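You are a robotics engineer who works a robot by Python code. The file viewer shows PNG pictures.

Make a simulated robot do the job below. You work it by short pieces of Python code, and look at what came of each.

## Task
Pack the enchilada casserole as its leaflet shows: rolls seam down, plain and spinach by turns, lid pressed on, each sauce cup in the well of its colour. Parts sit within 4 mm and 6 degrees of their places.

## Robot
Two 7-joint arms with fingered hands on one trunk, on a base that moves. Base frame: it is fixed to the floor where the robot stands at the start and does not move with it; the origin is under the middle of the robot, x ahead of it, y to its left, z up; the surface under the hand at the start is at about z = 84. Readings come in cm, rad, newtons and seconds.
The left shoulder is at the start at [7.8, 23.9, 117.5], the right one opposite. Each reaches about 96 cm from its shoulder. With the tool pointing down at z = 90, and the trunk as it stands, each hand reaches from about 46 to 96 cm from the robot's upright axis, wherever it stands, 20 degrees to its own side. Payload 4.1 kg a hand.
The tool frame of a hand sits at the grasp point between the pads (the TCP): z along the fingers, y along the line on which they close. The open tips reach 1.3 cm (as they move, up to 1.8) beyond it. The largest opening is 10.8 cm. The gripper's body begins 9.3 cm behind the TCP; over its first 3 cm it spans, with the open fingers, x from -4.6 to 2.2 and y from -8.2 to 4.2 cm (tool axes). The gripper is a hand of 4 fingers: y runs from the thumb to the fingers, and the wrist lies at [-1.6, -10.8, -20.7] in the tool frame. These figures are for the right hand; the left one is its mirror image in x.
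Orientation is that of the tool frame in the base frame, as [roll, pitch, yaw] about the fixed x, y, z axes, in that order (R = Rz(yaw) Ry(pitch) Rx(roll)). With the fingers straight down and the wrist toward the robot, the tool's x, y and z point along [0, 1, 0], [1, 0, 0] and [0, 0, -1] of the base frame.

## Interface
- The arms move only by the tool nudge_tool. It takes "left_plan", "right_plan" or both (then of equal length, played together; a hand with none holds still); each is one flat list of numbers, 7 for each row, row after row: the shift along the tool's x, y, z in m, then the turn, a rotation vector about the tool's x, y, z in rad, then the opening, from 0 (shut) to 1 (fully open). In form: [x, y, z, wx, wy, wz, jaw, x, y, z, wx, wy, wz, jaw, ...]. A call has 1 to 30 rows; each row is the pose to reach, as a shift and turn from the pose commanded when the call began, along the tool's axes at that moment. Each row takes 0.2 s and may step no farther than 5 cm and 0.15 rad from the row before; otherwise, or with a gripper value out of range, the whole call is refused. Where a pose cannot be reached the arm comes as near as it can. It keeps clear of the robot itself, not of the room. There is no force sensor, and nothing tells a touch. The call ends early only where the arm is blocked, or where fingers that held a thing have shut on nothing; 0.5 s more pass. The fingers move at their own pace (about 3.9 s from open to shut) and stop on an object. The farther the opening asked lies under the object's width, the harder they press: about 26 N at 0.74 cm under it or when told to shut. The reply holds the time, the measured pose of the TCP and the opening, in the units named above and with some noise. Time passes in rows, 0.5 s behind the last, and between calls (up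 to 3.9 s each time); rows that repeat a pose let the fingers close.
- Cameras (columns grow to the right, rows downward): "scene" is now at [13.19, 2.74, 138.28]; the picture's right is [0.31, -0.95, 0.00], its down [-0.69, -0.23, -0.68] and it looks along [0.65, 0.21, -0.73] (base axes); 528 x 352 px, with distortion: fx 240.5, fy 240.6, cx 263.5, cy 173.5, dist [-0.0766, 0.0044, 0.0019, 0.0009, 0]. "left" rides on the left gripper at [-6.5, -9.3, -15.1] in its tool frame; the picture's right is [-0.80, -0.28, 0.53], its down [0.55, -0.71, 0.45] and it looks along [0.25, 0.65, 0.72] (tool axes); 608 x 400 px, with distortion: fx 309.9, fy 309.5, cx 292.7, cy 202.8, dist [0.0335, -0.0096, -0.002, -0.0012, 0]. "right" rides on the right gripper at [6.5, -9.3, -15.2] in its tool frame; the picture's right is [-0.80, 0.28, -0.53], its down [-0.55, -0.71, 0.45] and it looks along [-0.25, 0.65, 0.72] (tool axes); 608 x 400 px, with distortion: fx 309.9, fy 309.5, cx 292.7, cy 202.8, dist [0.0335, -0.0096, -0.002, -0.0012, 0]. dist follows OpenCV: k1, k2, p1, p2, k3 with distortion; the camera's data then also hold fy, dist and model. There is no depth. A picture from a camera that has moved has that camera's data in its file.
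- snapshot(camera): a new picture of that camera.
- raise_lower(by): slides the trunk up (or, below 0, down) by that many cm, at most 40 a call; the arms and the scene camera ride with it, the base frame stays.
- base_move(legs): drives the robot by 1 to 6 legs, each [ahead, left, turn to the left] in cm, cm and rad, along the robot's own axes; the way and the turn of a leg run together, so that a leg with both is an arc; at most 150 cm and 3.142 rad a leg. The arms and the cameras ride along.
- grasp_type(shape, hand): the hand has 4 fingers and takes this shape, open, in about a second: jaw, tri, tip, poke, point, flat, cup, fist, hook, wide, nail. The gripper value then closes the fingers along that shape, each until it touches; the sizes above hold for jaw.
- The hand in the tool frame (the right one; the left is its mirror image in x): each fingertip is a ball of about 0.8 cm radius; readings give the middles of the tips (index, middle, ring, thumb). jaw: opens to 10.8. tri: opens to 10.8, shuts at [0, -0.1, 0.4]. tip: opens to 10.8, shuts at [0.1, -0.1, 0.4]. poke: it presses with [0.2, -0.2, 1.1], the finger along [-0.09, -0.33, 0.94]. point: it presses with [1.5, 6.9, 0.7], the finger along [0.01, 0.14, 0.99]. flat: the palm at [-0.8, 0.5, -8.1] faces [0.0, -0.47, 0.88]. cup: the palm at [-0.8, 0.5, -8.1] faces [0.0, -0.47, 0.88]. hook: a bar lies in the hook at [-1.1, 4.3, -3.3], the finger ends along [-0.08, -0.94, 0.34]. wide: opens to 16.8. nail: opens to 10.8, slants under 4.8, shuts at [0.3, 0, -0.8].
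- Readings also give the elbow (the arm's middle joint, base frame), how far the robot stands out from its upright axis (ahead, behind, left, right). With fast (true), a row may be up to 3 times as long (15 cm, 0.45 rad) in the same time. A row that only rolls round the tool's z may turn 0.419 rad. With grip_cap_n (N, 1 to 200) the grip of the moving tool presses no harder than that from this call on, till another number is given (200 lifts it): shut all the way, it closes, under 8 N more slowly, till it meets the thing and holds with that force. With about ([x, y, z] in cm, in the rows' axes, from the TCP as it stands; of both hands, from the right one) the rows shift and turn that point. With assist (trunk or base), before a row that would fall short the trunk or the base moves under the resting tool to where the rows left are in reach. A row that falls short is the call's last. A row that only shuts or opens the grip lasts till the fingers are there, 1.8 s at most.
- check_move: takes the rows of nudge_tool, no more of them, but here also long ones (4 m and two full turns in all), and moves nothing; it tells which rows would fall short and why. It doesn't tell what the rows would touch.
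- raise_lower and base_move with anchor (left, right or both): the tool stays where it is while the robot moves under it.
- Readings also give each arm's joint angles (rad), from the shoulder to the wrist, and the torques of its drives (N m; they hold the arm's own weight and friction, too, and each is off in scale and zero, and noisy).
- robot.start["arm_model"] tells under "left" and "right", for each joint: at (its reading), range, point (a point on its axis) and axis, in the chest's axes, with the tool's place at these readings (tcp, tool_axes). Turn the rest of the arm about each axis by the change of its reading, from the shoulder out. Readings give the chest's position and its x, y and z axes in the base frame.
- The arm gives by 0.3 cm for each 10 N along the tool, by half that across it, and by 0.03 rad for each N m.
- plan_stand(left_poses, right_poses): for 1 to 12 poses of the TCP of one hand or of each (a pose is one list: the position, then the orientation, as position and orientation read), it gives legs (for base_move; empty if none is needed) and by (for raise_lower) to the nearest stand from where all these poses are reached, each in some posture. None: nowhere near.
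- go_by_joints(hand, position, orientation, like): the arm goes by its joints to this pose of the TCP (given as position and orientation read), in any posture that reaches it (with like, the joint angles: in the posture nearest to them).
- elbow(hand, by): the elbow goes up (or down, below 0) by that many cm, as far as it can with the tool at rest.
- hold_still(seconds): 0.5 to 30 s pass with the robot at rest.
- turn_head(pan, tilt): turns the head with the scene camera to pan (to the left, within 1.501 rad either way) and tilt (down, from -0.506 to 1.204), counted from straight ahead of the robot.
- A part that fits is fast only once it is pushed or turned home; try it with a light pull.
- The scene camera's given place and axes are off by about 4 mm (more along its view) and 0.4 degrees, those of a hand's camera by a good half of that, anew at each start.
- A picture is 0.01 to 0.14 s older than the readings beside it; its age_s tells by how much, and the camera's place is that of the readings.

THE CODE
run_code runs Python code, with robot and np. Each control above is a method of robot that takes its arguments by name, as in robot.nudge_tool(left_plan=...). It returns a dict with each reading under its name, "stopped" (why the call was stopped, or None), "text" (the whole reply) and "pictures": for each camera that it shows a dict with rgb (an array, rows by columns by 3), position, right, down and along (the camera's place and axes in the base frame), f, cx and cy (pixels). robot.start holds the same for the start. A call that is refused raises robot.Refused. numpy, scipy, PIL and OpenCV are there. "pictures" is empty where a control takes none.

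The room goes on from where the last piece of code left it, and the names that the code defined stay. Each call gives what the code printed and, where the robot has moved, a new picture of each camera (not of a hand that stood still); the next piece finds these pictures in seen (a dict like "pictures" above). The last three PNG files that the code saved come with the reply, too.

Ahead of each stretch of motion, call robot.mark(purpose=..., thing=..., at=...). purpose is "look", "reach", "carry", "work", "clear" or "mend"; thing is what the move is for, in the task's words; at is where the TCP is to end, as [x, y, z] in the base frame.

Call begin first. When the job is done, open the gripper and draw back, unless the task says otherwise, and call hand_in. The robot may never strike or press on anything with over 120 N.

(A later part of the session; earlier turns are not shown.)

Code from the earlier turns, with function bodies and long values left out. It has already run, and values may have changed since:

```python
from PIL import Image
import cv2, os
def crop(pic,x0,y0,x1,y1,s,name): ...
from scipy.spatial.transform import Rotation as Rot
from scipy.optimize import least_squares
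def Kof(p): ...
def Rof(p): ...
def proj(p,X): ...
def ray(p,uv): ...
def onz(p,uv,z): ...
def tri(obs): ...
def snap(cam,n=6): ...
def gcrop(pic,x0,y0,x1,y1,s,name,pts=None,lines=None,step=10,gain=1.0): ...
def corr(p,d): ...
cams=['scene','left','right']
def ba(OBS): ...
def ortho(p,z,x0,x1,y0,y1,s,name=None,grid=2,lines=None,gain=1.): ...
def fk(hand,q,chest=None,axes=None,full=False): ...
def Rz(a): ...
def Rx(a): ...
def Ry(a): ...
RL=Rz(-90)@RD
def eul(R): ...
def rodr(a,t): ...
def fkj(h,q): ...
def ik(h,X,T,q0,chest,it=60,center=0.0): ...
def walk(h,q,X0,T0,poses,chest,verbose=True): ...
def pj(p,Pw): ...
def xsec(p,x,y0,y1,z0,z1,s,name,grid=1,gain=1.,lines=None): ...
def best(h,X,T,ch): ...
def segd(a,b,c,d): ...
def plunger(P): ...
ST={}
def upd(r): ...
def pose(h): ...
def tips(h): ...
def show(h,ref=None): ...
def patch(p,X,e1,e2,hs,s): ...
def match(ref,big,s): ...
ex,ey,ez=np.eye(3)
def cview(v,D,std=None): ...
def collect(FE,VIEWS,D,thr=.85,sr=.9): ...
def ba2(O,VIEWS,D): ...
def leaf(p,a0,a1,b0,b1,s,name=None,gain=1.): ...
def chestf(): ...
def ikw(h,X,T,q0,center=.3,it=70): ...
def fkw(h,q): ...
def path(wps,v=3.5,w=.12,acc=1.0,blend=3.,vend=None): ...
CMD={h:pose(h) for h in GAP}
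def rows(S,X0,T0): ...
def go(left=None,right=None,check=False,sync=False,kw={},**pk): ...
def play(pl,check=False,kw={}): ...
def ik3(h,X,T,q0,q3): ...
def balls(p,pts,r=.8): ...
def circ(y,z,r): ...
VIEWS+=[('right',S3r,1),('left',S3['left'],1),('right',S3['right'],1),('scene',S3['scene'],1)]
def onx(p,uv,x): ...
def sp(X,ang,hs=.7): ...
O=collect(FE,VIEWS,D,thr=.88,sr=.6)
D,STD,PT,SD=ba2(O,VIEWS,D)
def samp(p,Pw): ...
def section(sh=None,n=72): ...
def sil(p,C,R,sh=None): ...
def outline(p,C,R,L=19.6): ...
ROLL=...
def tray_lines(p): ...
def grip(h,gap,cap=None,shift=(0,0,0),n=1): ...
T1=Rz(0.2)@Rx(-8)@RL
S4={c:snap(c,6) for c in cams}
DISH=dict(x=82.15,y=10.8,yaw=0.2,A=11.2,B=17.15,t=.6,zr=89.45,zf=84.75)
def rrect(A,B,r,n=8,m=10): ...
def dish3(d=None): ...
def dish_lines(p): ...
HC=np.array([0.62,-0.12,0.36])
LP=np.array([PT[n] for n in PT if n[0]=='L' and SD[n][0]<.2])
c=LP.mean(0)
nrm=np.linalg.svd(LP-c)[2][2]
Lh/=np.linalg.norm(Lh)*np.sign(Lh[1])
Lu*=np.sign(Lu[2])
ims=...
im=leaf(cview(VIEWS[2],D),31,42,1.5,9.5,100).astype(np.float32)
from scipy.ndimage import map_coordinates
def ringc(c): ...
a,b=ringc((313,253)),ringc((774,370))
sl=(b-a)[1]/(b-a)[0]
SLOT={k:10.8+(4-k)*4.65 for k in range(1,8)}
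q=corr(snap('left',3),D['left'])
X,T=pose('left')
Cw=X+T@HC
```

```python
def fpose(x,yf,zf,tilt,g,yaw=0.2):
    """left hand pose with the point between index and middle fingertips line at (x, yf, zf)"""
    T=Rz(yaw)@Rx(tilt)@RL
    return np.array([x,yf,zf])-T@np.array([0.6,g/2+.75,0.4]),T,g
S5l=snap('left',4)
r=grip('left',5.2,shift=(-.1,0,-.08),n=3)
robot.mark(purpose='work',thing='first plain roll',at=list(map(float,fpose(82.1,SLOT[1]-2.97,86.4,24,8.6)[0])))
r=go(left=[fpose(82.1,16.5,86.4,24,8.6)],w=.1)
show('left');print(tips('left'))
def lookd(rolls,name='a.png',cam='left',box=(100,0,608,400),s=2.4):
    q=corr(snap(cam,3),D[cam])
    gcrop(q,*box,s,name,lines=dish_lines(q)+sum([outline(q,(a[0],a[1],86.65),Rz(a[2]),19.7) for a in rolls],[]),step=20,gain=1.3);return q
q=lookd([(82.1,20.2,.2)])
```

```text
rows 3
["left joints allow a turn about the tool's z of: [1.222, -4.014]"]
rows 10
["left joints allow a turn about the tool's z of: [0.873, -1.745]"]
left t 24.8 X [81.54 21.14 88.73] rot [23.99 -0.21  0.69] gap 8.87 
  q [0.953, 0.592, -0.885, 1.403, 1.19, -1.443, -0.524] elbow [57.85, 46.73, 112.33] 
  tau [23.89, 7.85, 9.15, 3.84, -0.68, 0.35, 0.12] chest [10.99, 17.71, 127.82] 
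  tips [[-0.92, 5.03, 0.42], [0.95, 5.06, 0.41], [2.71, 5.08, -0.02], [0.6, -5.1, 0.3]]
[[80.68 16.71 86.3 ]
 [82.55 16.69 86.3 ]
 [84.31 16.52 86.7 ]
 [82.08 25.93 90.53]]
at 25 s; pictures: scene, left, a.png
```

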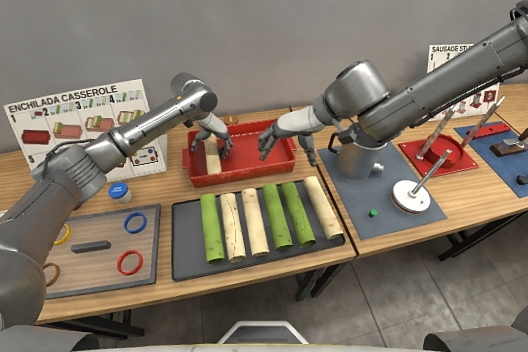

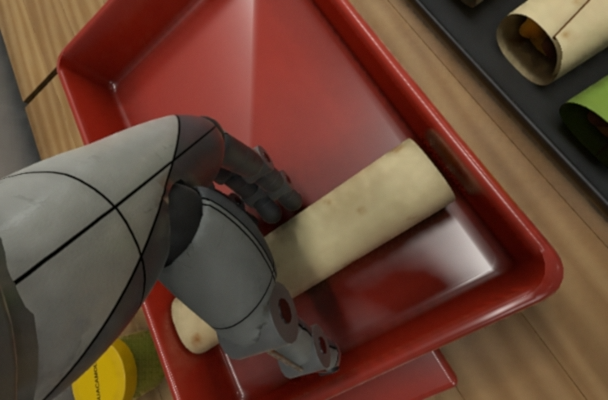

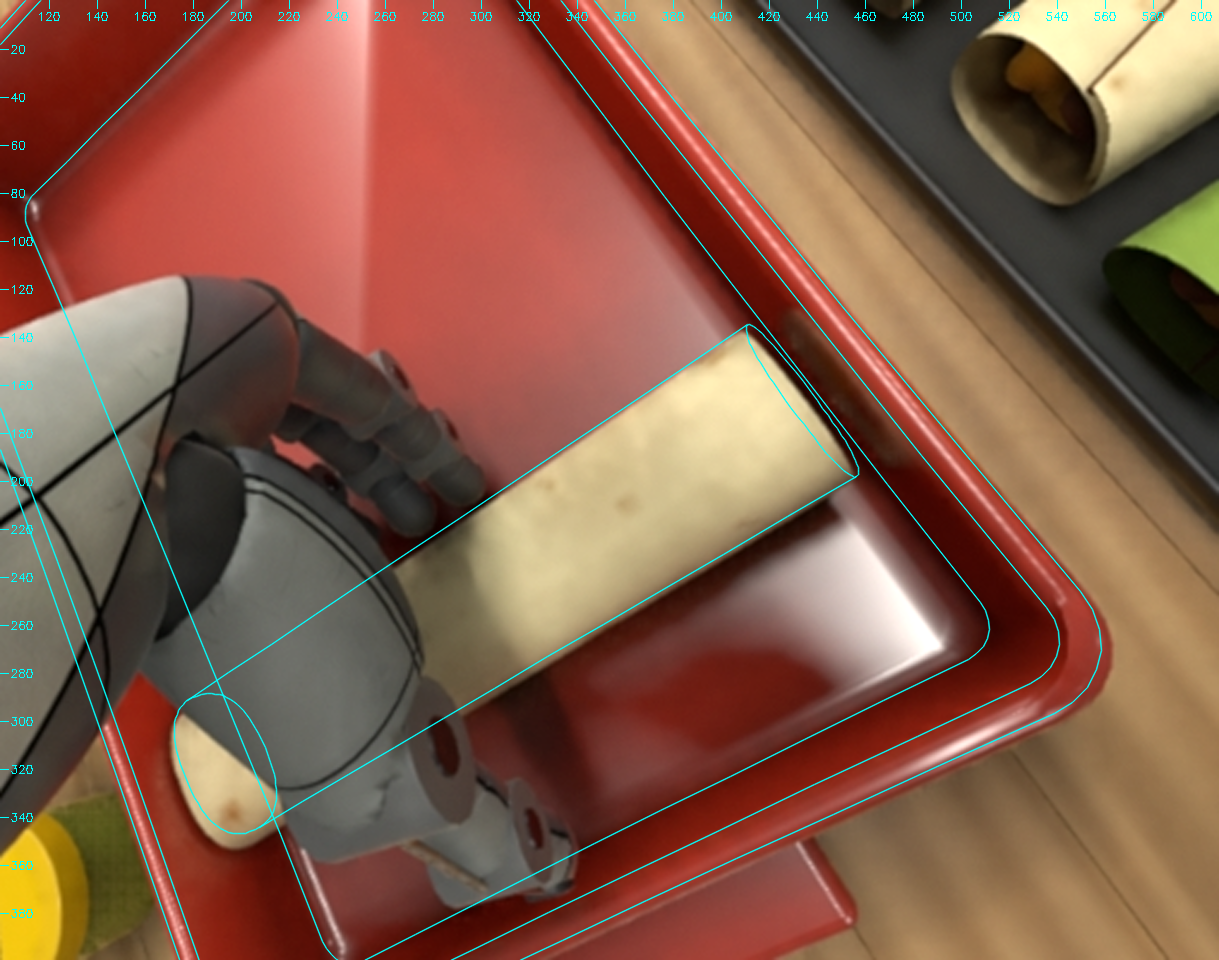

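```python
S6l=snap('left',5)
VIEWS+=[('left',S4['left'],1),('right',S4['right'],1),('scene',S4['scene'],1),('left',S5l,1),('left',S6l,1)]
RT=.3
def sides(d):
    R=Rz(d[2]);o=np.array([d[0],d[1],d[5]-RT]);A,B=d[3]-RT,d[4]-RT
    return [(o+R@(n*l),R@n,R@t,h) for n,l,t,h in((ex,A,ey,B-2),(-ex,A,ey,B-2),(ey,B,ex,A-2),(-ey,B,ex,A-2))]
def redness(c): return (c[...,0]-1.55*c[...,1])
def rim_obs(p,d,w=.7):
    out=[]
    for k,(o,n,t,h) in enumerate(sides(d)):
        v=o-p['position'];m=np.cross(v,t);m/=np.linalg.norm(m);m*=np.sign(m@n)
        if m[2]<0: continue
        ss=np.arange(-h,h,.7);us=np.linspace(-w,w,41)*max(1,np.linalg.norm(v)/45)
        if k>=2: ss=ss[np.abs(ss)>0]
        Pw=o+RT*m+ss[:,None,None]*t+us[None,:,None]*m
        c,ok=samp(p,Pw)
        for i in range(len(ss)):
            if not ok[i].all(): continue
            a=c[i,6:12].mean(0);b=c[i,-8:].mean(0)
            if not(a[0]>2*a[1] and a[0]>60 and 1.15<b[0]/b[1]<1.5 and 1.2<b[1]/b[2]<1.9 and b[0]>70): continue
            f=redness(c[i]);f=np.convolve(f,[.25,.5,.25],'same');lo=f[-8:-1].mean()
            js=np.where(f[:-1]>lo+35)[0]
            if not len(js): continue
            j=js.max();hi=np.median(f[max(1,j-8):j+1]);th=(hi+lo)/2
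            j=np.where(f[:-1]>th)[0].max()
            if j>=len(us)-3 or j<5: continue
            u=us[j]+(us[1]-us[0])*(f[j]-th)/(f[j]-f[j+1])
            out.append((k,proj(p,o+(RT+u)*m+ss[i]*t)[0]))
    return out
def rim_res(p,d,obs):
    if not obs: return np.zeros(0)
    sd=sides(d);ks=np.array([k for k,_ in obs]);dr=ray(p,np.array([uv for _,uv in obs]));r=np.zeros(len(obs))
    for k,(o,n,t,h) in enumerate(sd):
        s=ks==k
        if s.any():
            m=np.cross(dr[s],t);m/=np.linalg.norm(m,axis=1)[:,None];m*=np.sign(m@n)[:,None]
            r[s]=((m@(p['position']-o))-RT)/np.linalg.norm(o-p['position'])*p['f']/np.sqrt(max(1,s.sum()/4))
    return r
dv=np.array([82.15,10.8,.2,11.2,17.15,89.45])
def ba3(O,VIEWS,D,dv):
    names=list(O);X0=np.array([tri([(cview(VIEWS[j],D),uv) for j,uv in O[n]])[0] for n in names]);nv=len(VIEWS)
    byv={j:([k for k,n in enumerate(names) for jj,uv in O[n] if jj==j],np.array([uv for n in names for jj,uv in O[n] if jj==j])) for j in range(nv)}
    RO=[rim_obs(cview(v,D),dv) for v in VIEWS];print([len(a) for a in RO])
    def res(x,raw=False):
        Dd={c:x[6*i:6*i+6] for i,c in enumerate(cams)};d=x[18:24];pv=x[24:24+6*nv].reshape(nv,6);X=x[24+6*nv:].reshape(-1,3);r=[];rr={}
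        for j,(ks,uv) in byv.items():
            p=corr(corr(VIEWS[j][1],Dd[VIEWS[j][0]]),pv[j])
            if ks: u,v=pj(p,X[ks]);r+=list((np.c_[u,v]-uv).ravel()/.3)
            e=rim_res(p,d,RO[j]);r+=list(e/.3);rr[j]=round(float(np.std(e)),2) if len(e) else None
        if raw: return rr
        r=np.array(r);r=list(np.sign(r)*np.sqrt(2*np.log1p(r*r/2)))
        for c in cams:
            k=1 if c=='scene' else .6
            r+=list(Dd[c][:3]/(np.array([.25,.25,.45])*k))+list(Dd[c][3:]/(0.005*k))
        return np.array(r+list((pv/np.array([.03,.03,.03,.0015,.0015,.0015])).ravel()))
    x0=np.r_[np.concatenate([D[c] for c in cams]),dv,np.zeros(6*nv),X0.ravel()]
    s=least_squares(res,x0,x_scale='jac',max_nfev=14);x=s.x;print(res(x,True));sd=np.sqrt(np.diag(np.linalg.inv(s.jac.T@s.jac)))
    print('dish',x[18:24],sd[18:24]);pv=x[24:24+6*nv].reshape(nv,6);print(np.c_[pv[:,:3],np.degrees(pv[:,3:])])
    return {c:x[6*i:6*i+6] for i,c in enumerate(cams)},x[18:24],dict(zip(names,x[24+6*nv:].reshape(-1,3)))
STD=np.zeros(6)
D2,dv2,PT2=ba3(O,VIEWS,D,dv)
print({c:(D2[c][:3],np.degrees(D2[c][3:])) for c in D2})
print({n:PT2[n] for n in('yel','brn','blue','s2','s5','s3m','mhLn','mleaf')})
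```

```text
[56, 14, 37, 65, 54, 57, 60, 36, 0, 36, 52, 46, 29, 40, 53, 49]
{0: 0.16, 1: 0.21, 2: 0.07, 3: 0.07, 4: 0.15, 5: 0.1, 6: 0.15, 7: 0.14, 8: None, 9: 0.15, 10: 0.13, 11: 0.55, 12: 0.17, 13: 0.2, 14: 0.64, 15: 1.51}
dish [82.1  10.83  0.33 11.21 17.27 89.78] [0.05 0.05 0.09 0.03 0.03 0.11]
[[ 0.01 -0.    0.02 -0.   -0.06  0.03]
 [-0.    0.02  0.01  0.15  0.04  0.02]
 [ 0.01  0.    0.    0.04 -0.06  0.03]
 [-0.01 -0.01 -0.02 -0.04  0.1   0.01]
 [-0.    0.    0.    0.01 -0.02 -0.02]
 [ 0.    0.   -0.    0.02  0.   -0.03]
 [ 0.    0.   -0.01 -0.01 -0.02  0.  ]
 [-0.    0.01 -0.    0.07  0.01 -0.06]
 [-0.   -0.01 -0.   -0.08 -0.02 -0.03]
 [-0.01  0.01  0.    0.07  0.01 -0.06]
 [-0.   -0.    0.01 -0.01 -0.    0.01]
 [ 0.01  0.   -0.   -0.03 -0.06 -0.04]
 [ 0.01 -0.01  0.   -0.09 -0.04  0.05]
 [-0.   -0.   -0.   -0.02  0.02  0.03]
 [-0.02  0.02  0.01 -0.04  0.08 -0.03]
 [ 0.   -0.02 -0.02 -0.07  0.04  0.06]]
{'scene': (array([0.29, 0.29, 0.35]), array([-0.17, -0.2 , -0.09])), 'left': (array([-0.24,  0.23, -0.12]), array([-0.09,  0.05,  0.07])), 'right': (array([ 0.11, -0.3 ,  0.33]), array([ 0.02,  0.04, -0.08]))}
{'yel': array([100.48,  20.88,  88.57]), 'brn': array([97.62, 11.85, 88.6 ]), 'blue': array([72.18, 50.46, 88.51]), 's2': array([48.41, 22.92, 88.1 ]), 's5': array([48.29,  4.93, 88.05]), 's3m': array([54.07, 17.25, 88.16]), 'mhLn': array([77.59, 30.29, 87.5 ]), 'mleaf': array([80.46, 36.51, 84.33])}
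at 25 s; pictures: none, as the robot has not moved
```

```python
D,dv,PT=D2,dv2,{**PT,**PT2}
DISH.update(x=dv[0],y=dv[1],yaw=dv[2],A=dv[3],B=dv[4],zr=dv[5]-.15,zf=84.8)
SLOT={k:dv[1]+(4-k)*4.67 for k in range(1,8)};print(SLOT)
def cls(c):
    r,g,b=c[...,0]+1,c[...,1]+1,c[...,2]+1
    return np.where((g>1.05*r)&(g>1.5*b),2,np.where((r>1.02*g)&(r<1.3*g)&(g>1.2*b),1,np.where(r>1.3*g,3,0)))
def roll_obs(p,C,R,col,w=.8,tray=False):
    C=np.array(C,float);a,b,n=sil(p,C,R);out=[]
    xs=np.arange(-8.5,8.6,.5);us=np.linspace(-w,w,49)
    for k,(e,sg) in enumerate(((a,1),(b,-1))):
        m=R@np.r_[0,n*sg];o=C+R@np.r_[0,e]
        Pw=o+xs[:,None,None]*R[:,0]+us[None,:,None]*m
        c,ok=samp(p,Pw);c=cv2.blur(c,(3,1));L=cls(c)
        lc=np.sqrt(c+4);g=np.linalg.norm(lc[:,2:]-lc[:,:-2],axis=2)
        for i in range(len(xs)):
            if not ok[i].all(): continue
            j=g[i].argmax()
            if j<6 or j>len(us)-10 or g[i,j]<.35: continue
            if L[i,j-5]!=col or L[i,j+8]==col or (L[i,j+8]==0 and not tray): continue
            ww=np.maximum(g[i,j-4:j+5]-.5*g[i,j],0);u=(us[j-3:j+6]*ww).sum()/ww.sum()
            out.append((k,xs[i],u,m))
    return out
def fit_roll(p,x,y,yaw,col,z=86.68,tray=False,w=.8):
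    res=[]
    ob=roll_obs(p,(x,y,z),Rz(yaw),col,w,tray)
    for k in(0,1):
        o=[a for a in ob if a[0]==k]
        if len(o)<5: continue
        xs=np.array([a[1] for a in o]);dy=np.array([a[2]/a[3][1] for a in o])
        s=least_squares(lambda t:t[0]+t[1]*xs-dy,[np.median(dy),0],loss='cauchy',f_scale=.04)
        res.append('%s edge: y %.2f yaw %.1f n%d x[%g,%g] mad %.2f'%('L' if o[0][3][1]>0 else 'R',y+s.x[0],yaw+np.degrees(s.x[1]),len(o),xs.min(),xs.max(),np.median(np.abs(s.fun))))
    return res
print(fit_roll(corr(S6l,D['left']),82.1,20.3,.3,1))
r=go(left=[fpose(82.65,17.1,86.55,26.5,8.6,1.6)+(0.6,1.0),fpose(82.62,21.75,86.55,26.5,8.6,1.6)+(1,.8)],sync=True,acc=.3)
show('left');print(tips('left'))
q=lookd([(82.1,SLOT[1],.3)]);print(fit_roll(q,82.1,SLOT[1],.3,1))
q=lookd([(82.1,SLOT[1],.3)],'b.png','scene',(150,85,310,200),6);print(fit_roll(q,82.1,SLOT[1],.3,1))
```

```text
{1: np.float64(24.842056940195015), 2: np.float64(20.172056940195013), 3: np.float64(15.502056940195015), 4: np.float64(10.832056940195015), 5: np.float64(6.162056940195015), 6: np.float64(1.492056940195015), 7: np.float64(-3.177943059804985)}
['L edge: y 20.41 yaw 0.9 n21 x[-8.5,2] mad 0.00', 'R edge: y 20.34 yaw 0.6 n21 x[-8.5,1.5] mad 0.01']
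rows 10
["left joints allow a turn about the tool's z of: [0.873, -3.316]"]
left t 27.2 X [81.86 25.96 89.27] rot [26.28  0.12  1.52] gap 8.9 
  q [0.929, 0.668, -0.869, 1.438, 1.204, -1.475, -0.543] elbow [57.16, 49.56, 112.82] 
  tau [23.52, 8.71, 9.36, 2.91, -0.65, 0.12, 0.14] chest [10.99, 17.72, 127.83] 
  tips [[-0.84, 5.13, 0.5], [0.95, 5.06, 0.41], [2.71, 5.08, -0.02], [0.6, -5.1, 0.3]]
[[81.14 21.56 86.55]
 [82.93 21.63 86.67]
 [84.7  21.47 87.05]
 [82.33 30.68 91.26]]
['R edge: y 24.41 yaw -1.3 n16 x[-7.5,2] mad 0.01']
['L edge: y 24.70 yaw -1.2 n19 x[-6.5,8.5] mad 0.02', 'R edge: y 24.67 yaw -0.5 n12 x[-6,8.5] mad 0.04']
at 27 s; pictures: scene, left, a.png, b.png
```

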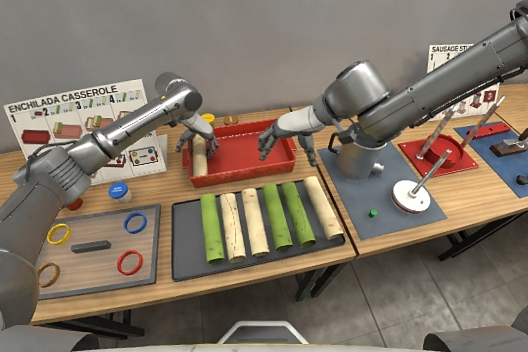

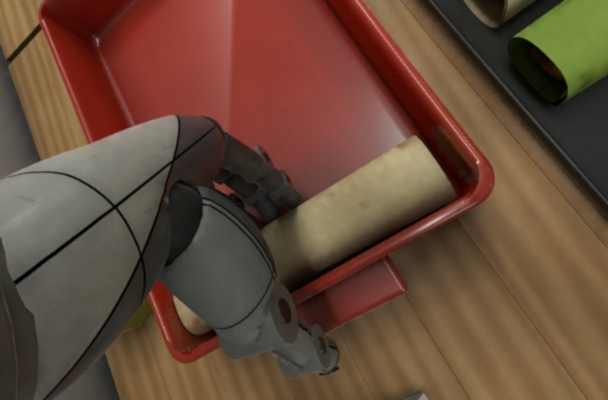

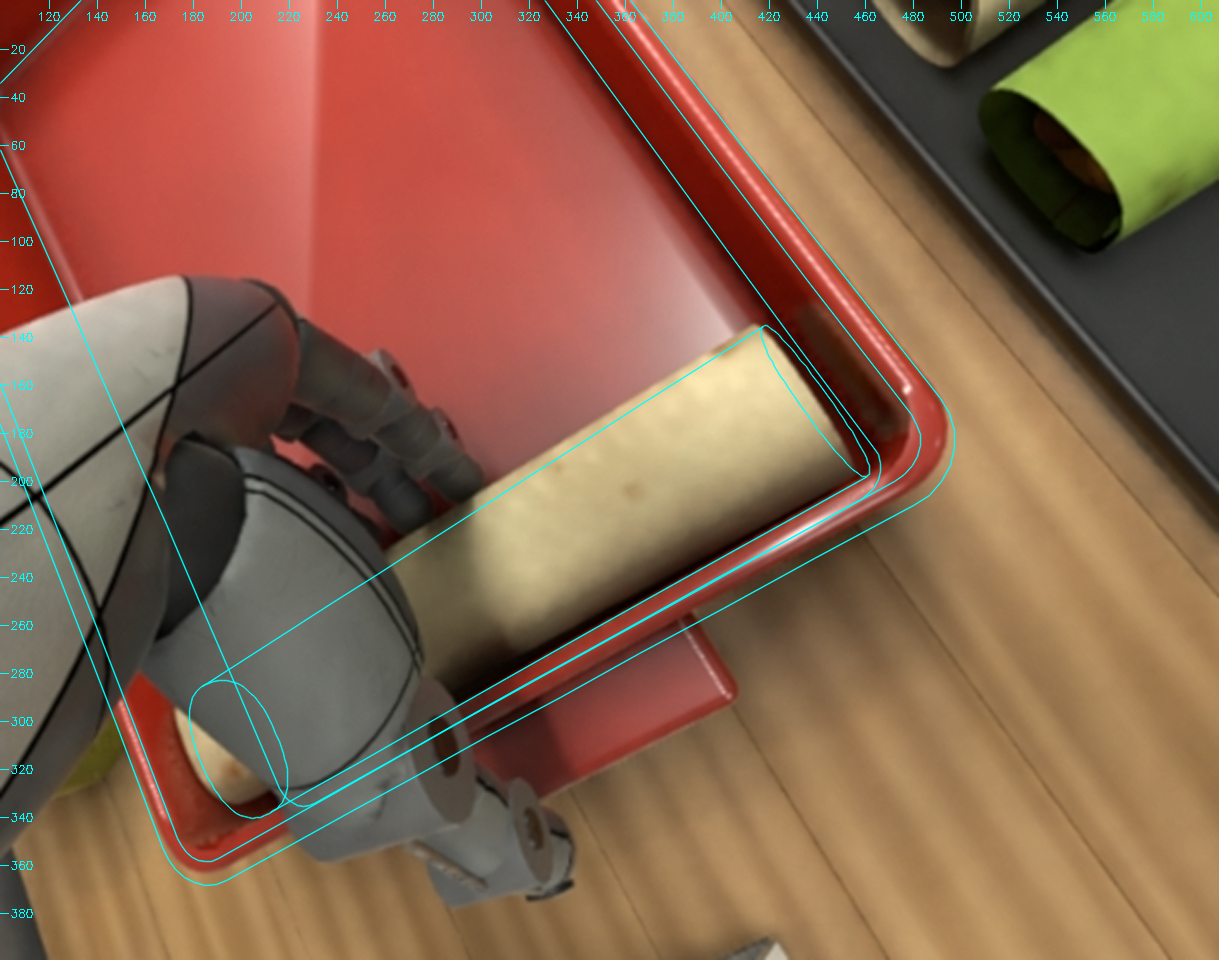

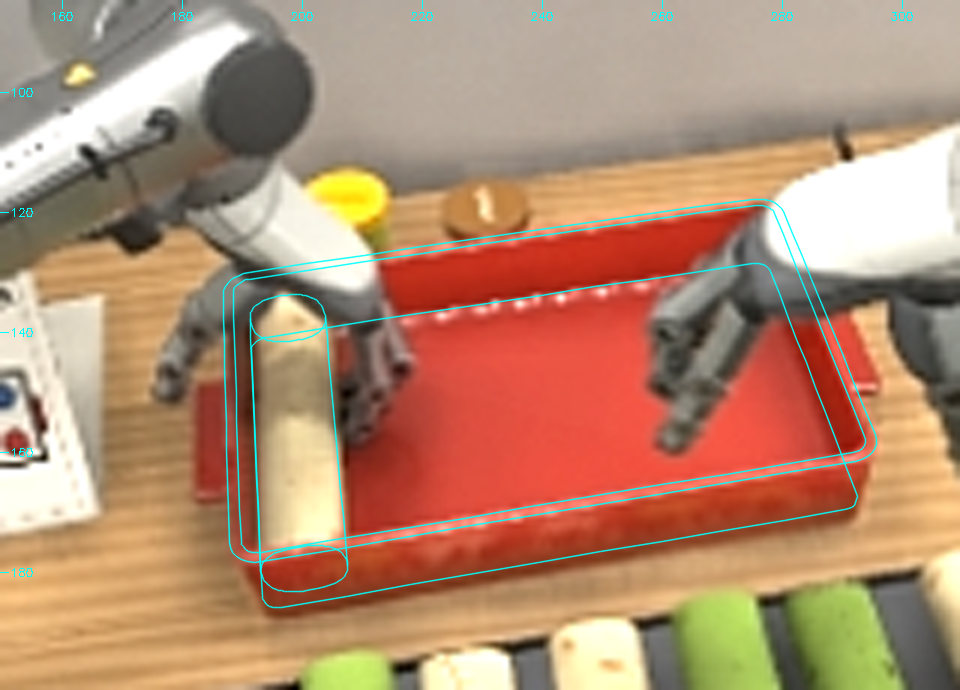

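```python
def fit_dish(p,d=None):
    d=(dv if d is None else d).copy()
    for it in range(2):
        ob=rim_obs(p,d)
        s=least_squares(lambda t:np.r_[rim_res(p,np.r_[t,d[3:]],ob)/.3,(t-dv[:3])/[1,1,1.5]],d[:3],loss='cauchy');d[:3]=s.x
    return d[:3],np.bincount([k for k,_ in ob],minlength=4)
def align(p):
    x=np.zeros(6)
    for it in range(2):
        ob=rim_obs(corr(p,x),dv)
        x=least_squares(lambda t:np.r_[rim_res(corr(p,t),dv,ob)/.3,t/[.08,.08,.08,.003,.003,.003]],x,loss='soft_l1',x_scale=[1,1,1,.03,.03,.03]).x
    return corr(p,x)
print('before',fit_dish(cview(VIEWS[13],D)),fit_dish(cview(VIEWS[12],D)))
for c in cams:
    q=corr(snap(c,4),D[c]);print(c,fit_dish(q),fit_roll(align(q),82.1,24.7,-.7,1))
q=snap('left',1);X,T=pose('left');print(T.T@(q['position']-X),Rof(q)@T)
print(fkw('left',ST['left_joint angles'])[0]-X)
```

```text
before (array([82.19, 10.73, -0.58]), array([27,  0,  9,  4])) (array([81.92, 10.74,  0.35]), array([ 8,  0, 11, 11]))
scene (array([82.09, 10.78, -0.09]), array([32,  0,  3,  4])) ['L edge: y 24.69 yaw -1.1 n18 x[-1,8.5] mad 0.01', 'R edge: y 24.61 yaw -1.1 n12 x[-6,8.5] mad 0.03']
left (array([82.05, 10.52,  0.31]), array([20, 14,  3,  0])) ['R edge: y 24.71 yaw -1.2 n16 x[-7.5,2] mad 0.00']
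right (array([81.93, 10.75,  0.36]), array([ 8,  0, 17, 10])) ['L edge: y 24.62 yaw -1.2 n16 x[-8.5,-1] mad 0.03']
[ -6.34  -9.19 -15.23] [[-0.8  -0.28  0.53]
 [ 0.55 -0.71  0.45]
 [ 0.25  0.65  0.72]]
[0.29 0.12 0.01]
at 27 s; pictures: none, as the robot has not moved
```

```python
def soft(h,k=.4):
    X,T=pose(h);X0,T0=CMD[h]
    CMD[h]=(X0+k*(X-X0),Rot.from_rotvec(k*Rot.from_matrix(T@T0.T).as_rotvec()).as_matrix()@T0)
r=go(left=[fpose(82.62,21.92,86.55,26.5,8.6,3.0)],acc=.3)
q=align(corr(snap('left',3),D['left']));print(fit_roll(q,82.1,24.8,0,1))
q=corr(snap('right',4),D['right'])
for k,col in((2,2),(3,1),(4,1),(5,2),(6,2)): print(k,fit_roll(q,*ROLL[k],col,86.3,True,.5))
G2=fpose(55.45,19.9,87.35,-14,5.3,1.6)
robot.mark(purpose='reach',thing='first spinach roll',at=list(map(float,G2[0])))
r=go(left=[fpose(82.4,20.6,92,20,8.0,1.6)+(2.5,2.0),fpose(68,20,95,0,6.5,1.6)+(5,),fpose(55.45,19.9,91.2,-14,5.3,1.6)])
soft('left');show('left');print(tips('left'))
def lookt(ks,cam='left',name='a.png',box=(150,0,560,400),s=2.4,h=None):
    q=corr(snap(cam,3),D[cam])
    gcrop(q,*box,s,name,lines=sum([outline(q,(ROLL[k][0],ROLL[k][1],86.3),Rz(ROLL[k][2]),19.7) for k in ks],[])+balls(q,tips(h or cam)),step=20,gain=1.3)
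    for k in ks: print(k,fit_roll(q,*ROLL[k],2 if k in(2,5,6) else 1,86.3,True,.6))
    return q
ROLL[2][0]=55.45;ROLL[3][0]=54.8
lookt([2,3]);
q=lookd([(82.1,SLOT[1],.3)],'b.png','scene',(150,85,310,200),6);print(fit_dish(q),fit_roll(q,82.1,SLOT[1],.3,1))
```

```text
rows 3
["left joints allow a turn about the tool's z of: [0.873, -3.142]"]
['R edge: y 24.91 yaw -0.6 n15 x[-7.5,2] mad 0.00']
2 ['L edge: y 22.72 yaw 1.9 n35 x[-8.5,8.5] mad 0.02', 'R edge: y 22.62 yaw 0.6 n16 x[-8.5,7] mad 0.02']
3 ['L edge: y 17.08 yaw 0.6 n31 x[-8.5,8.5] mad 0.01', 'R edge: y 16.89 yaw 0.4 n13 x[-8.5,3.5] mad 0.01']
4 ['L edge: y 10.77 yaw -1.1 n23 x[-8.5,8.5] mad 0.01', 'R edge: y 10.61 yaw -1.4 n17 x[-8.5,1.5] mad 0.01']
5 ['L edge: y 4.26 yaw -1.1 n35 x[-8.5,8.5] mad 0.01', 'R edge: y 4.24 yaw -1.2 n24 x[-8.5,8.5] mad 0.01']
6 ['L edge: y -1.88 yaw 0.4 n33 x[-8.5,8.5] mad 0.01', 'R edge: y -1.93 yaw 0.4 n20 x[-1,8.5] mad 0.00']
rows 13
["left joints allow a turn about the tool's z of: [3.665, -2.269]"]
left t 31.4 X [54.71 23.38 90.83] rot [-14.13   0.01   1.33] gap 5.25 
  q [0.147, 0.911, -0.524, 2.391, 1.201, -0.991, -0.398] elbow [35.82, 66.87, 103.81] 
  tau [9.12, 9.39, 7.13, 5.26, -0.44, 0.93, 0.19] chest [10.86, 17.85, 127.71] 
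  tips [[-0.95, 3.4, 0.42], [1.06, 3.42, 0.41], [2.72, 3.45, -0.04], [0.27, -3.42, 0.18]]
[[53.84 19.96 91.26]
 [55.85 19.99 91.26]
 [57.51 20.11 91.7 ]
 [54.9  26.66 89.82]]
2 ['R edge: y 22.59 yaw 1.9 n23 x[-8.5,2.5] mad 0.01']
3 []
(array([82.08, 10.87,  0.42]), array([37,  0,  7,  3])) ['L edge: y 24.93 yaw 0.2 n21 x[-7.5,8.5] mad 0.04', 'R edge: y 24.88 yaw -0.4 n16 x[-7,8.5] mad 0.03']
at 31 s; pictures: scene, left, a.png, b.png
```

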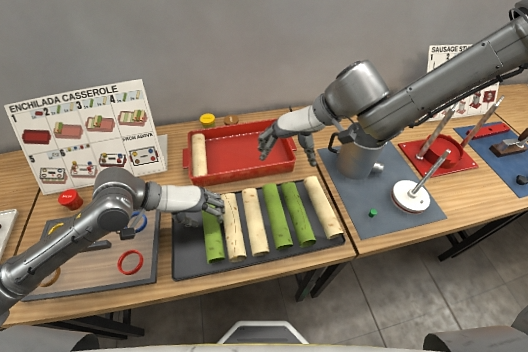

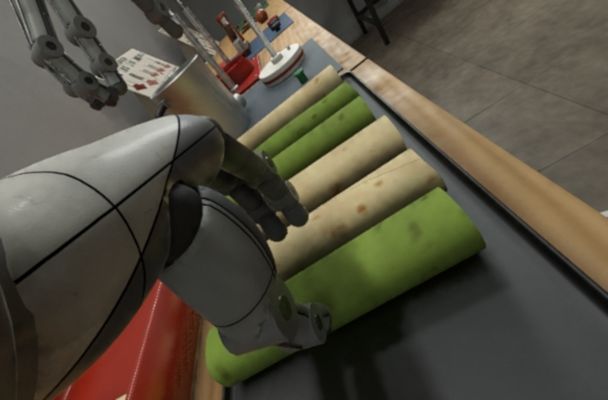

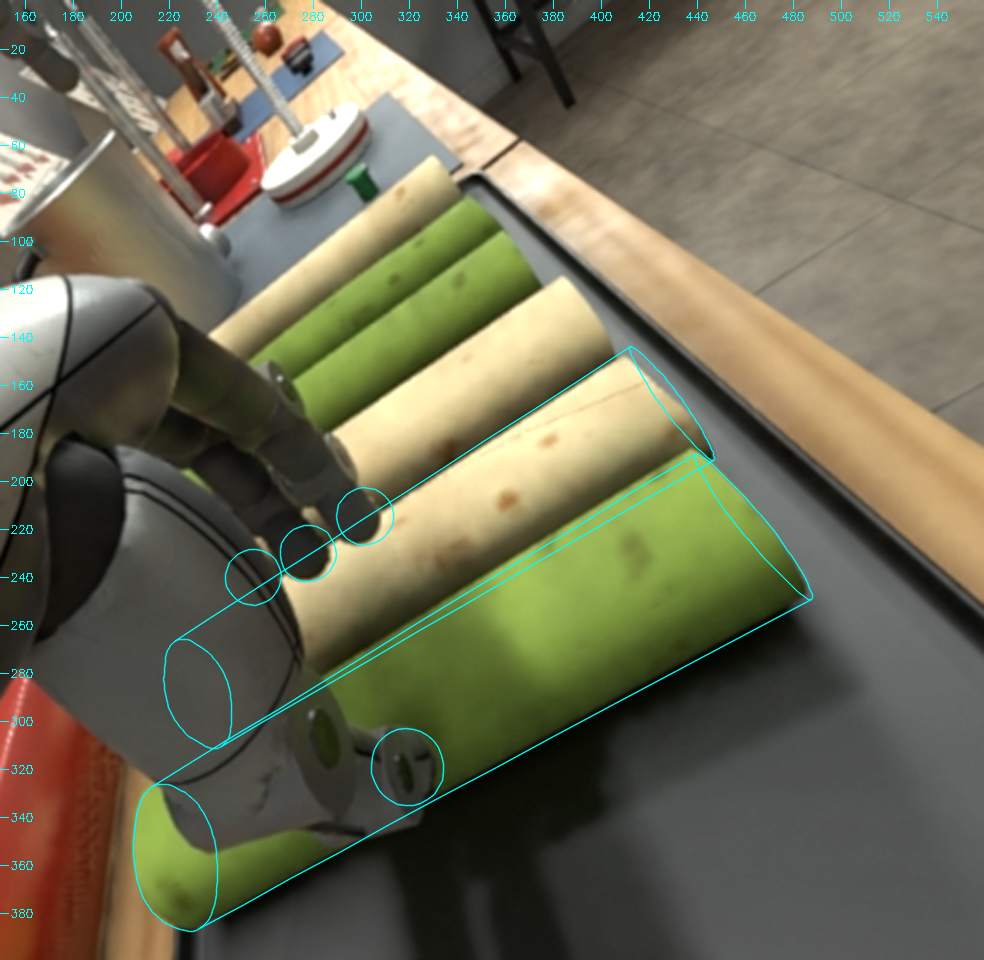

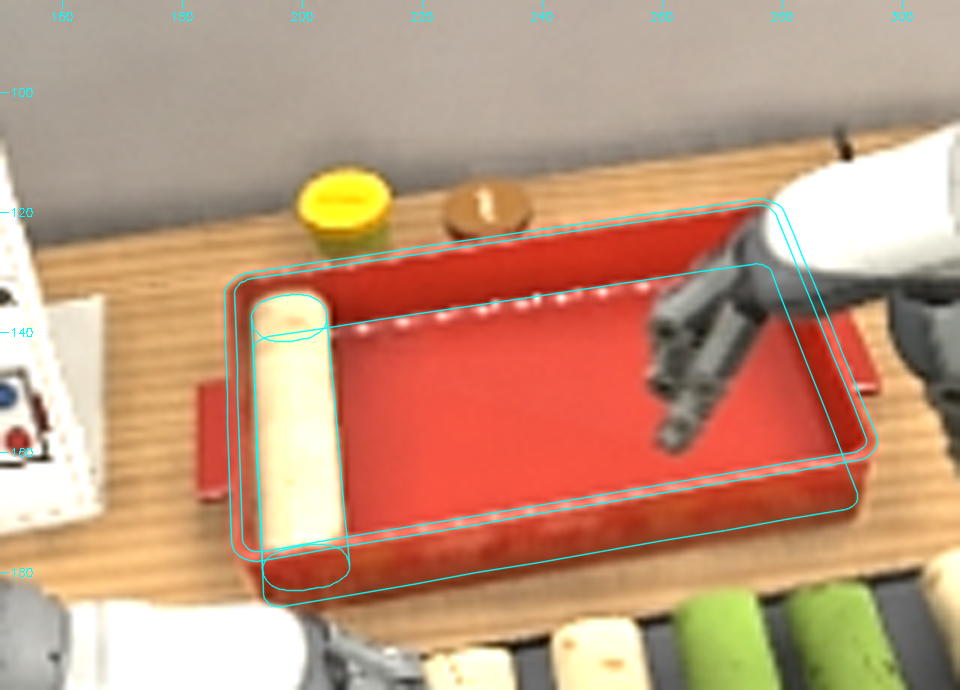

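```python
ROLL[2][1]=22.7
r=go(left=[fpose(55.42,19.85,87.35,-14,5.3,1.7)+(1,1.1)])
print(tips('left'))
r=grip('left',0,12,shift=(0,-.2,-.25),n=3)
show('left');print(tips('left'))
ROLL[2][1]=23.0
lookt([2,3]);lookt([2,3],'right','b.png',(20,20,280,260),4,'left');
```

```text
rows 5
["left joints allow a turn about the tool's z of: [4.363, -1.92]"]
[[53.85 19.78 87.43]
 [55.86 19.81 87.44]
 [57.51 19.92 87.88]
 [54.92 26.48 86.  ]]
rows 3
["left joints allow a turn about the tool's z of: [4.363, -1.92]"]
left t 34.0 X [54.77 23.1  86.81] rot [-14.01  -0.04   1.27] gap 4.49 
  q [0.119, 0.873, -0.578, 2.314, 1.166, -0.948, -0.476] elbow [34.68, 65.61, 102.45] 
  tau [8.87, 8.95, 6.74, 6.28, -0.33, 0.8, 0.23] chest [10.86, 17.83, 127.7] 
  tips [[-0.79, 2.99, 0.43], [0.97, 3.12, 0.26], [2.75, 2.88, -0.06], [0.19, -2.8, 0.34]]
[[54.05 20.08 87.12]
 [55.81 20.03 87.31]
 [57.58 20.38 87.56]
 [54.9  25.74 85.8 ]]
2 ['R edge: y 22.99 yaw 1.1 n19 x[-8.5,0.5] mad 0.01']
3 []
2 ['L edge: y 22.92 yaw 1.0 n20 x[-8.5,8.5] mad 0.02', 'R edge: y 22.35 yaw -0.5 n5 x[-8.5,-3] mad 0.01']
3 ['L edge: y 16.87 yaw -0.4 n27 x[-8.5,8.5] mad 0.02', 'R edge: y 16.64 yaw -0.5 n18 x[-8.5,7] mad 0.02']
at 34 s; pictures: scene, left, a.png, b.png
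```

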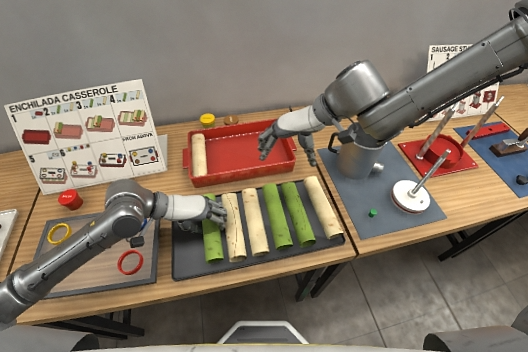

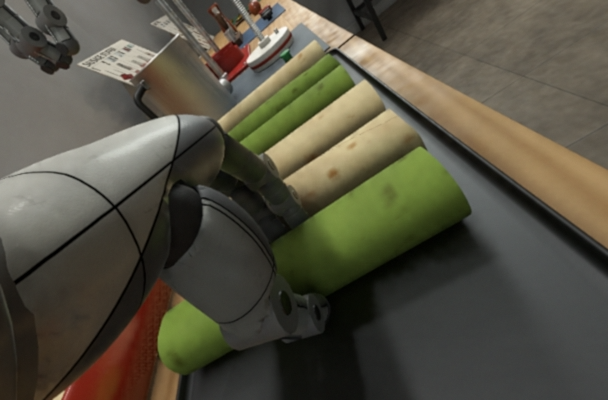

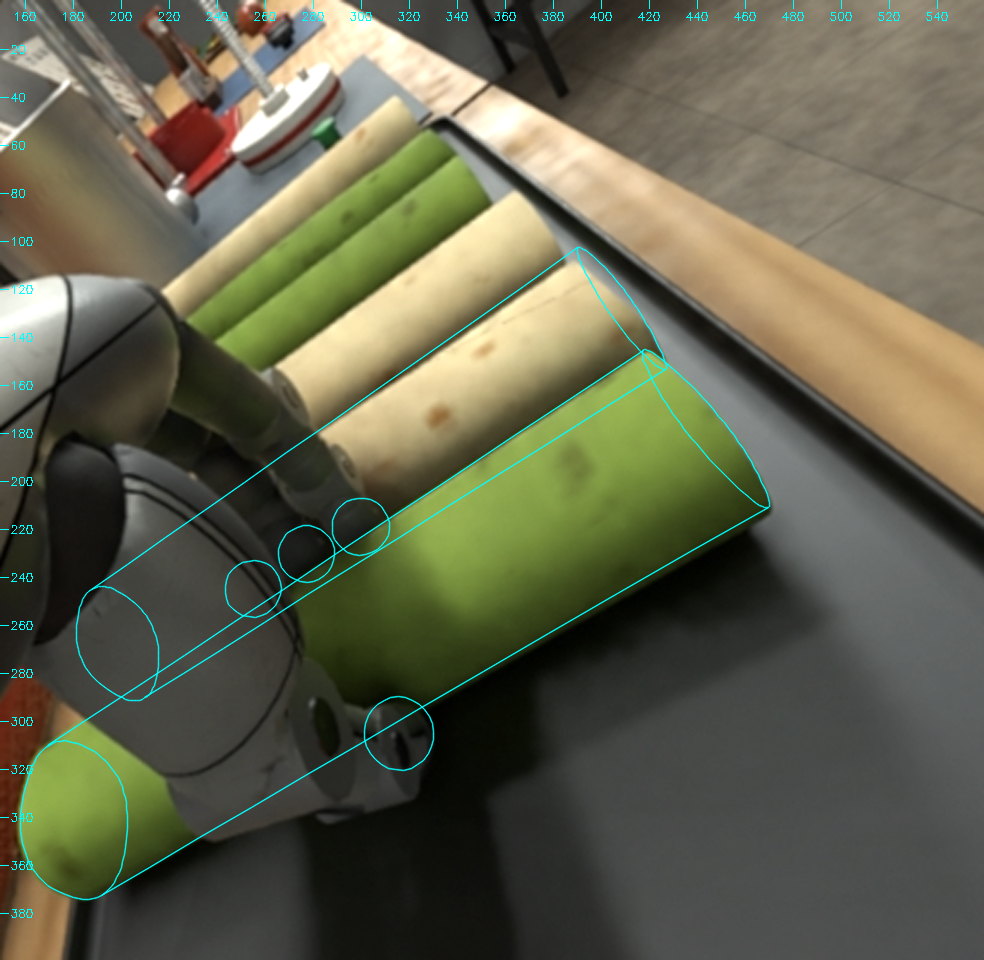

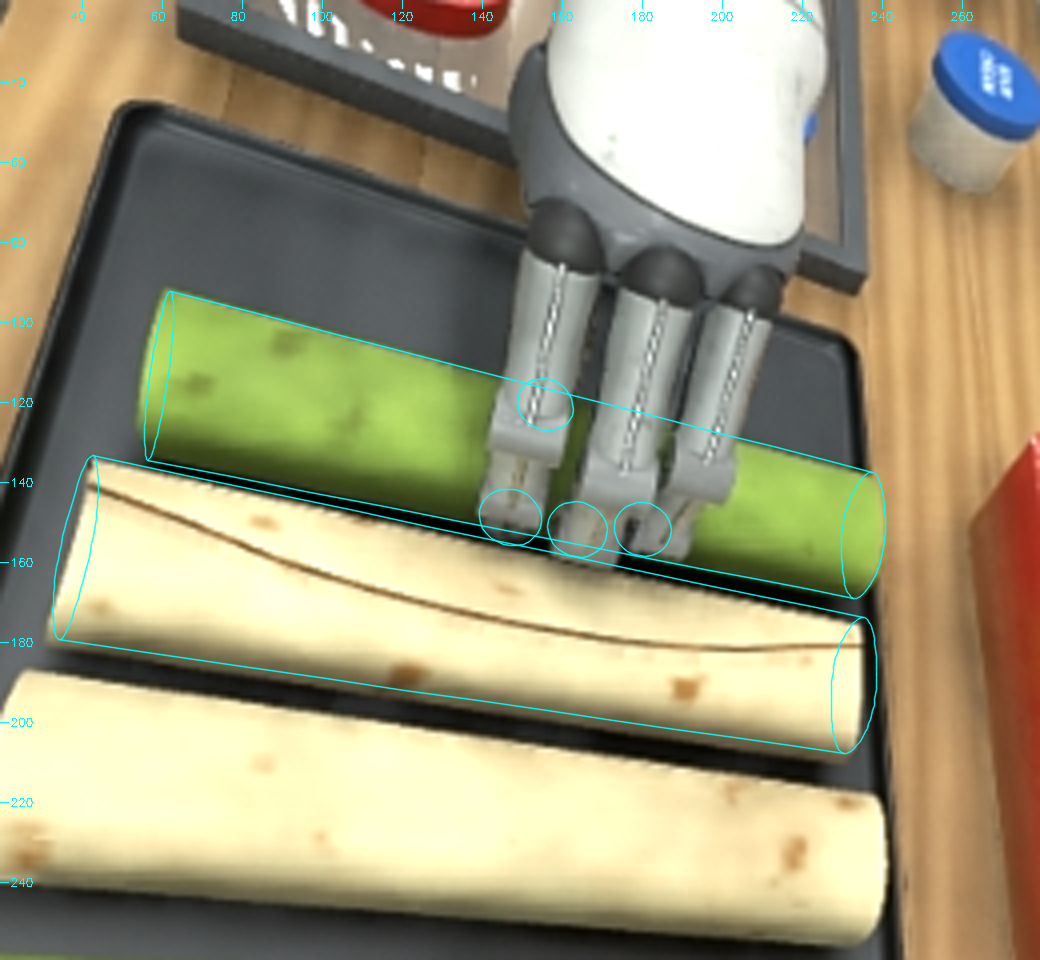

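```python
HELD={}
def sethold(h,C,R):
    X,T=pose(h);HELD[h]=(T.T@(np.array(C,float)-X),T.T@R)
def held(h):
    X,T=pose(h);return X+T@HELD[h][0],T@HELD[h][1]
def forheld(h,C,R):
    T=R@HELD[h][1].T;return np.array(C,float)-T@HELD[h][0],T,0
sethold('left',(55.42,22.97,86.3),Rz(1.05))
Rd=Rz(.3)
robot.mark(purpose='carry',thing='first spinach roll',at=list(map(float,forheld('left',(82.0,16.45,86.65),Rd)[0])))
r=go(left=[forheld('left',(55.6,23.1,90.8),Rz(1.05))+(1.8,1.6),forheld('left',(61,22,94.3),Rd)+(4,),forheld('left',(79.5,16.8,94.3),Rd)+(3,),forheld('left',(82.0,16.45,92.2),Rd)])
soft('left');show('left');print(held('left')[0])
PLACED={1:(82.2,24.88,-.2)}
def lookh(h='left',cam='left',name='a.png',box=(100,0,608,400),s=2.4):
    q=corr(snap(cam,4),D[cam]);print('dish',fit_dish(q))
    gcrop(q,*box,s,name,lines=dish_lines(q)[:2]+outline(q,*held(h),19.7)+sum([outline(q,(a[0],a[1],86.68),Rz(a[2]),19.7) for a in PLACED.values()],[]),step=20,gain=1.3);return q
q=lookh()
```

```text
rows 15
STOPPED: stopped in row 5 (left hand): the held thing left the tool; the commanded pose is now the measured one
["left joints allow a turn about the tool's z of: [3.665, -2.094]", 'stopped in row 5 (left hand): the held thing left the tool; the commanded pose is now the measured one']
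OFF
left t 35.2 X [56.05 22.93 92.1 ] rot [-13.96   0.01   0.87] gap 2.27 
  q [0.195, 0.909, -0.511, 2.374, 1.243, -1.016, -0.391] elbow [37.68, 66.09, 104.44] 
  tau [9.09, 10.19, 7.62, 5.05, -0.31, 1.05, 0.12] chest [10.99, 17.77, 127.84] 
  tips [[-0.85, 1.94, 0.34], [1.0, 2.22, 0.41], [2.75, 2.32, 0.0], [0.05, -1.69, 0.28]]
[56.7  22.8  91.59]
dish (array([82.1 , 10.83,  0.33]), array([0, 0, 0, 0]))
at 36 s; pictures: scene, left, a.png
```

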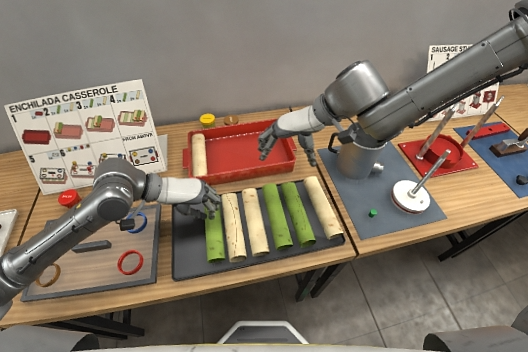

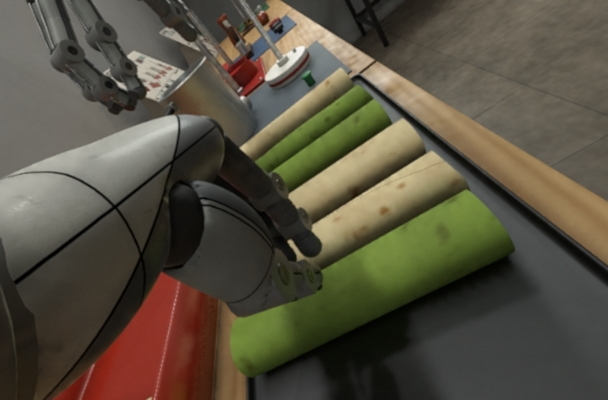

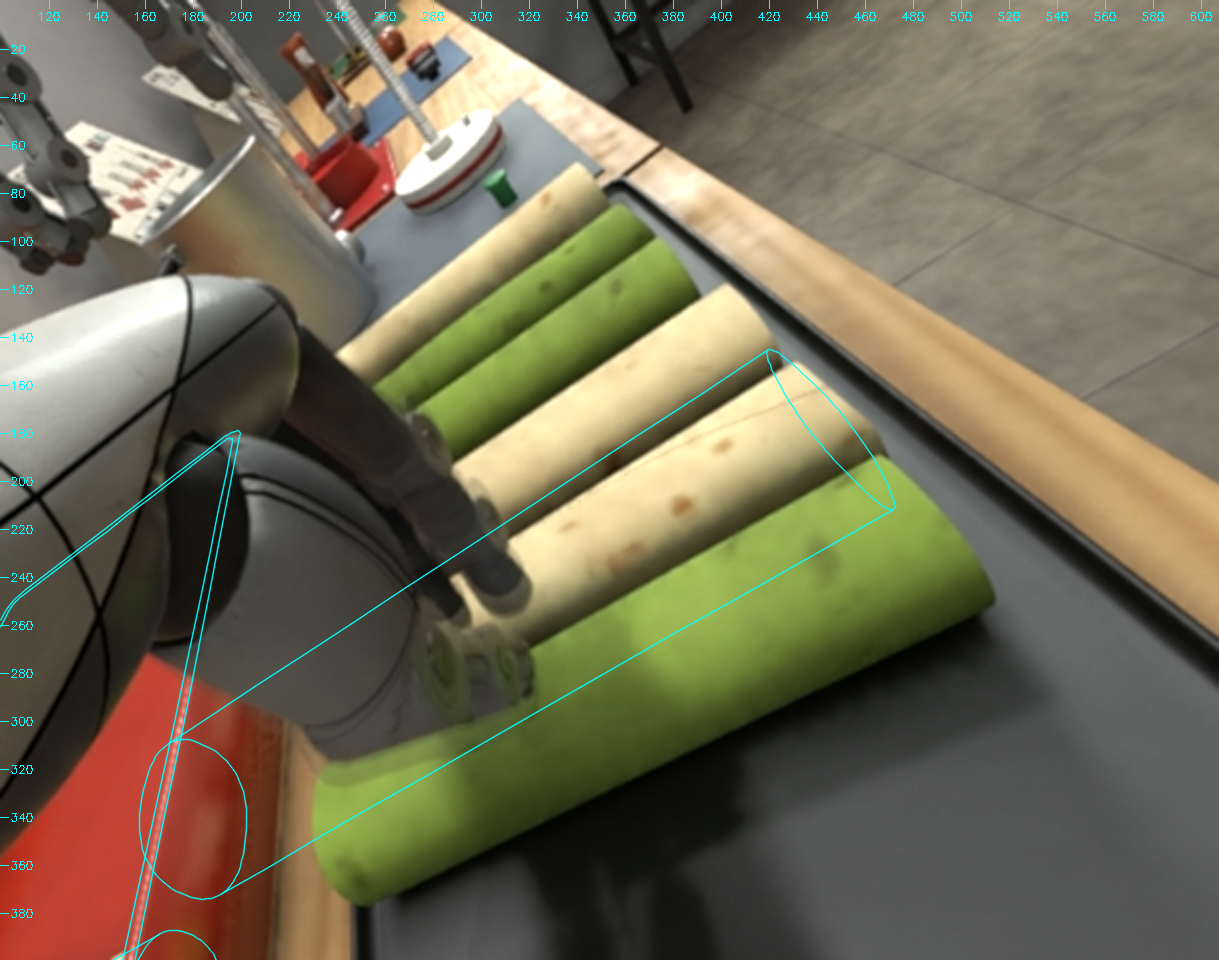

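```python
CMD['left']=pose('left')
ROLL[2]=[55.4,22.4,1.0];ROLL[3]=[54.8,16.75,-.4]
lookt([2,3]);lookt([2,3],'right','b.png',(20,20,280,260),4,'left');lookt([2,3,4,5,6,7],'scene','c.png',(160,160,360,290),6,'left');
r=upd(robot.snapshot(camera='left'));show('left')
```

```text
2 ['R edge: y 22.13 yaw -1.0 n28 x[-8.5,8.5] mad 0.00']
3 ['L edge: y 16.12 yaw -1.3 n9 x[-8.5,8.5] mad 0.01']
2 ['L edge: y 22.19 yaw -1.0 n29 x[-8.5,8.5] mad 0.03', 'R edge: y 22.32 yaw -0.5 n26 x[-8.5,8] mad 0.01']
3 ['L edge: y 16.80 yaw -0.5 n35 x[-8.5,8.5] mad 0.01', 'R edge: y 16.63 yaw -0.7 n16 x[-8.5,6.5] mad 0.02']
2 ['L edge: y 22.39 yaw -0.1 n8 x[-8.5,-3.5] mad 0.01', 'R edge: y 22.16 yaw -1.0 n12 x[-8.5,4] mad 0.05']
3 ['L edge: y 17.03 yaw -0.1 n12 x[-8,8] mad 0.04', 'R edge: y 16.70 yaw -0.1 n21 x[-8,8.5] mad 0.05']
4 ['L edge: y 10.85 yaw -1.2 n24 x[-8,8.5] mad 0.04', 'R edge: y 10.64 yaw -0.9 n26 x[-7.5,8.5] mad 0.05']
5 ['R edge: y 4.16 yaw -1.2 n18 x[-8.5,8] mad 0.04']
6 ['L edge: y -1.83 yaw 0.1 n6 x[-4.5,-0.5] mad 0.01', 'R edge: y -1.86 yaw 0.2 n32 x[-8,8.5] mad 0.05']
7 ['L edge: y -9.55 yaw 2.3 n18 x[-8.5,5] mad 0.03']
left t 35.2 X [56.05 22.93 92.1 ] rot [-13.96   0.01   0.87] gap 2.27 
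  q [0.195, 0.909, -0.511, 2.374, 1.243, -1.016, -0.391] elbow [37.68, 66.09, 104.44] 
  tau [9.09, 10.19, 7.62, 5.05, -0.31, 1.05, 0.12] chest [10.99, 17.77, 127.84] 
  tips [[-0.85, 1.94, 0.34], [1.0, 2.22, 0.41], [2.75, 2.32, 0.0], [0.05, -1.69, 0.28]]
at 36 s; pictures: a.png, b.png, c.png
```

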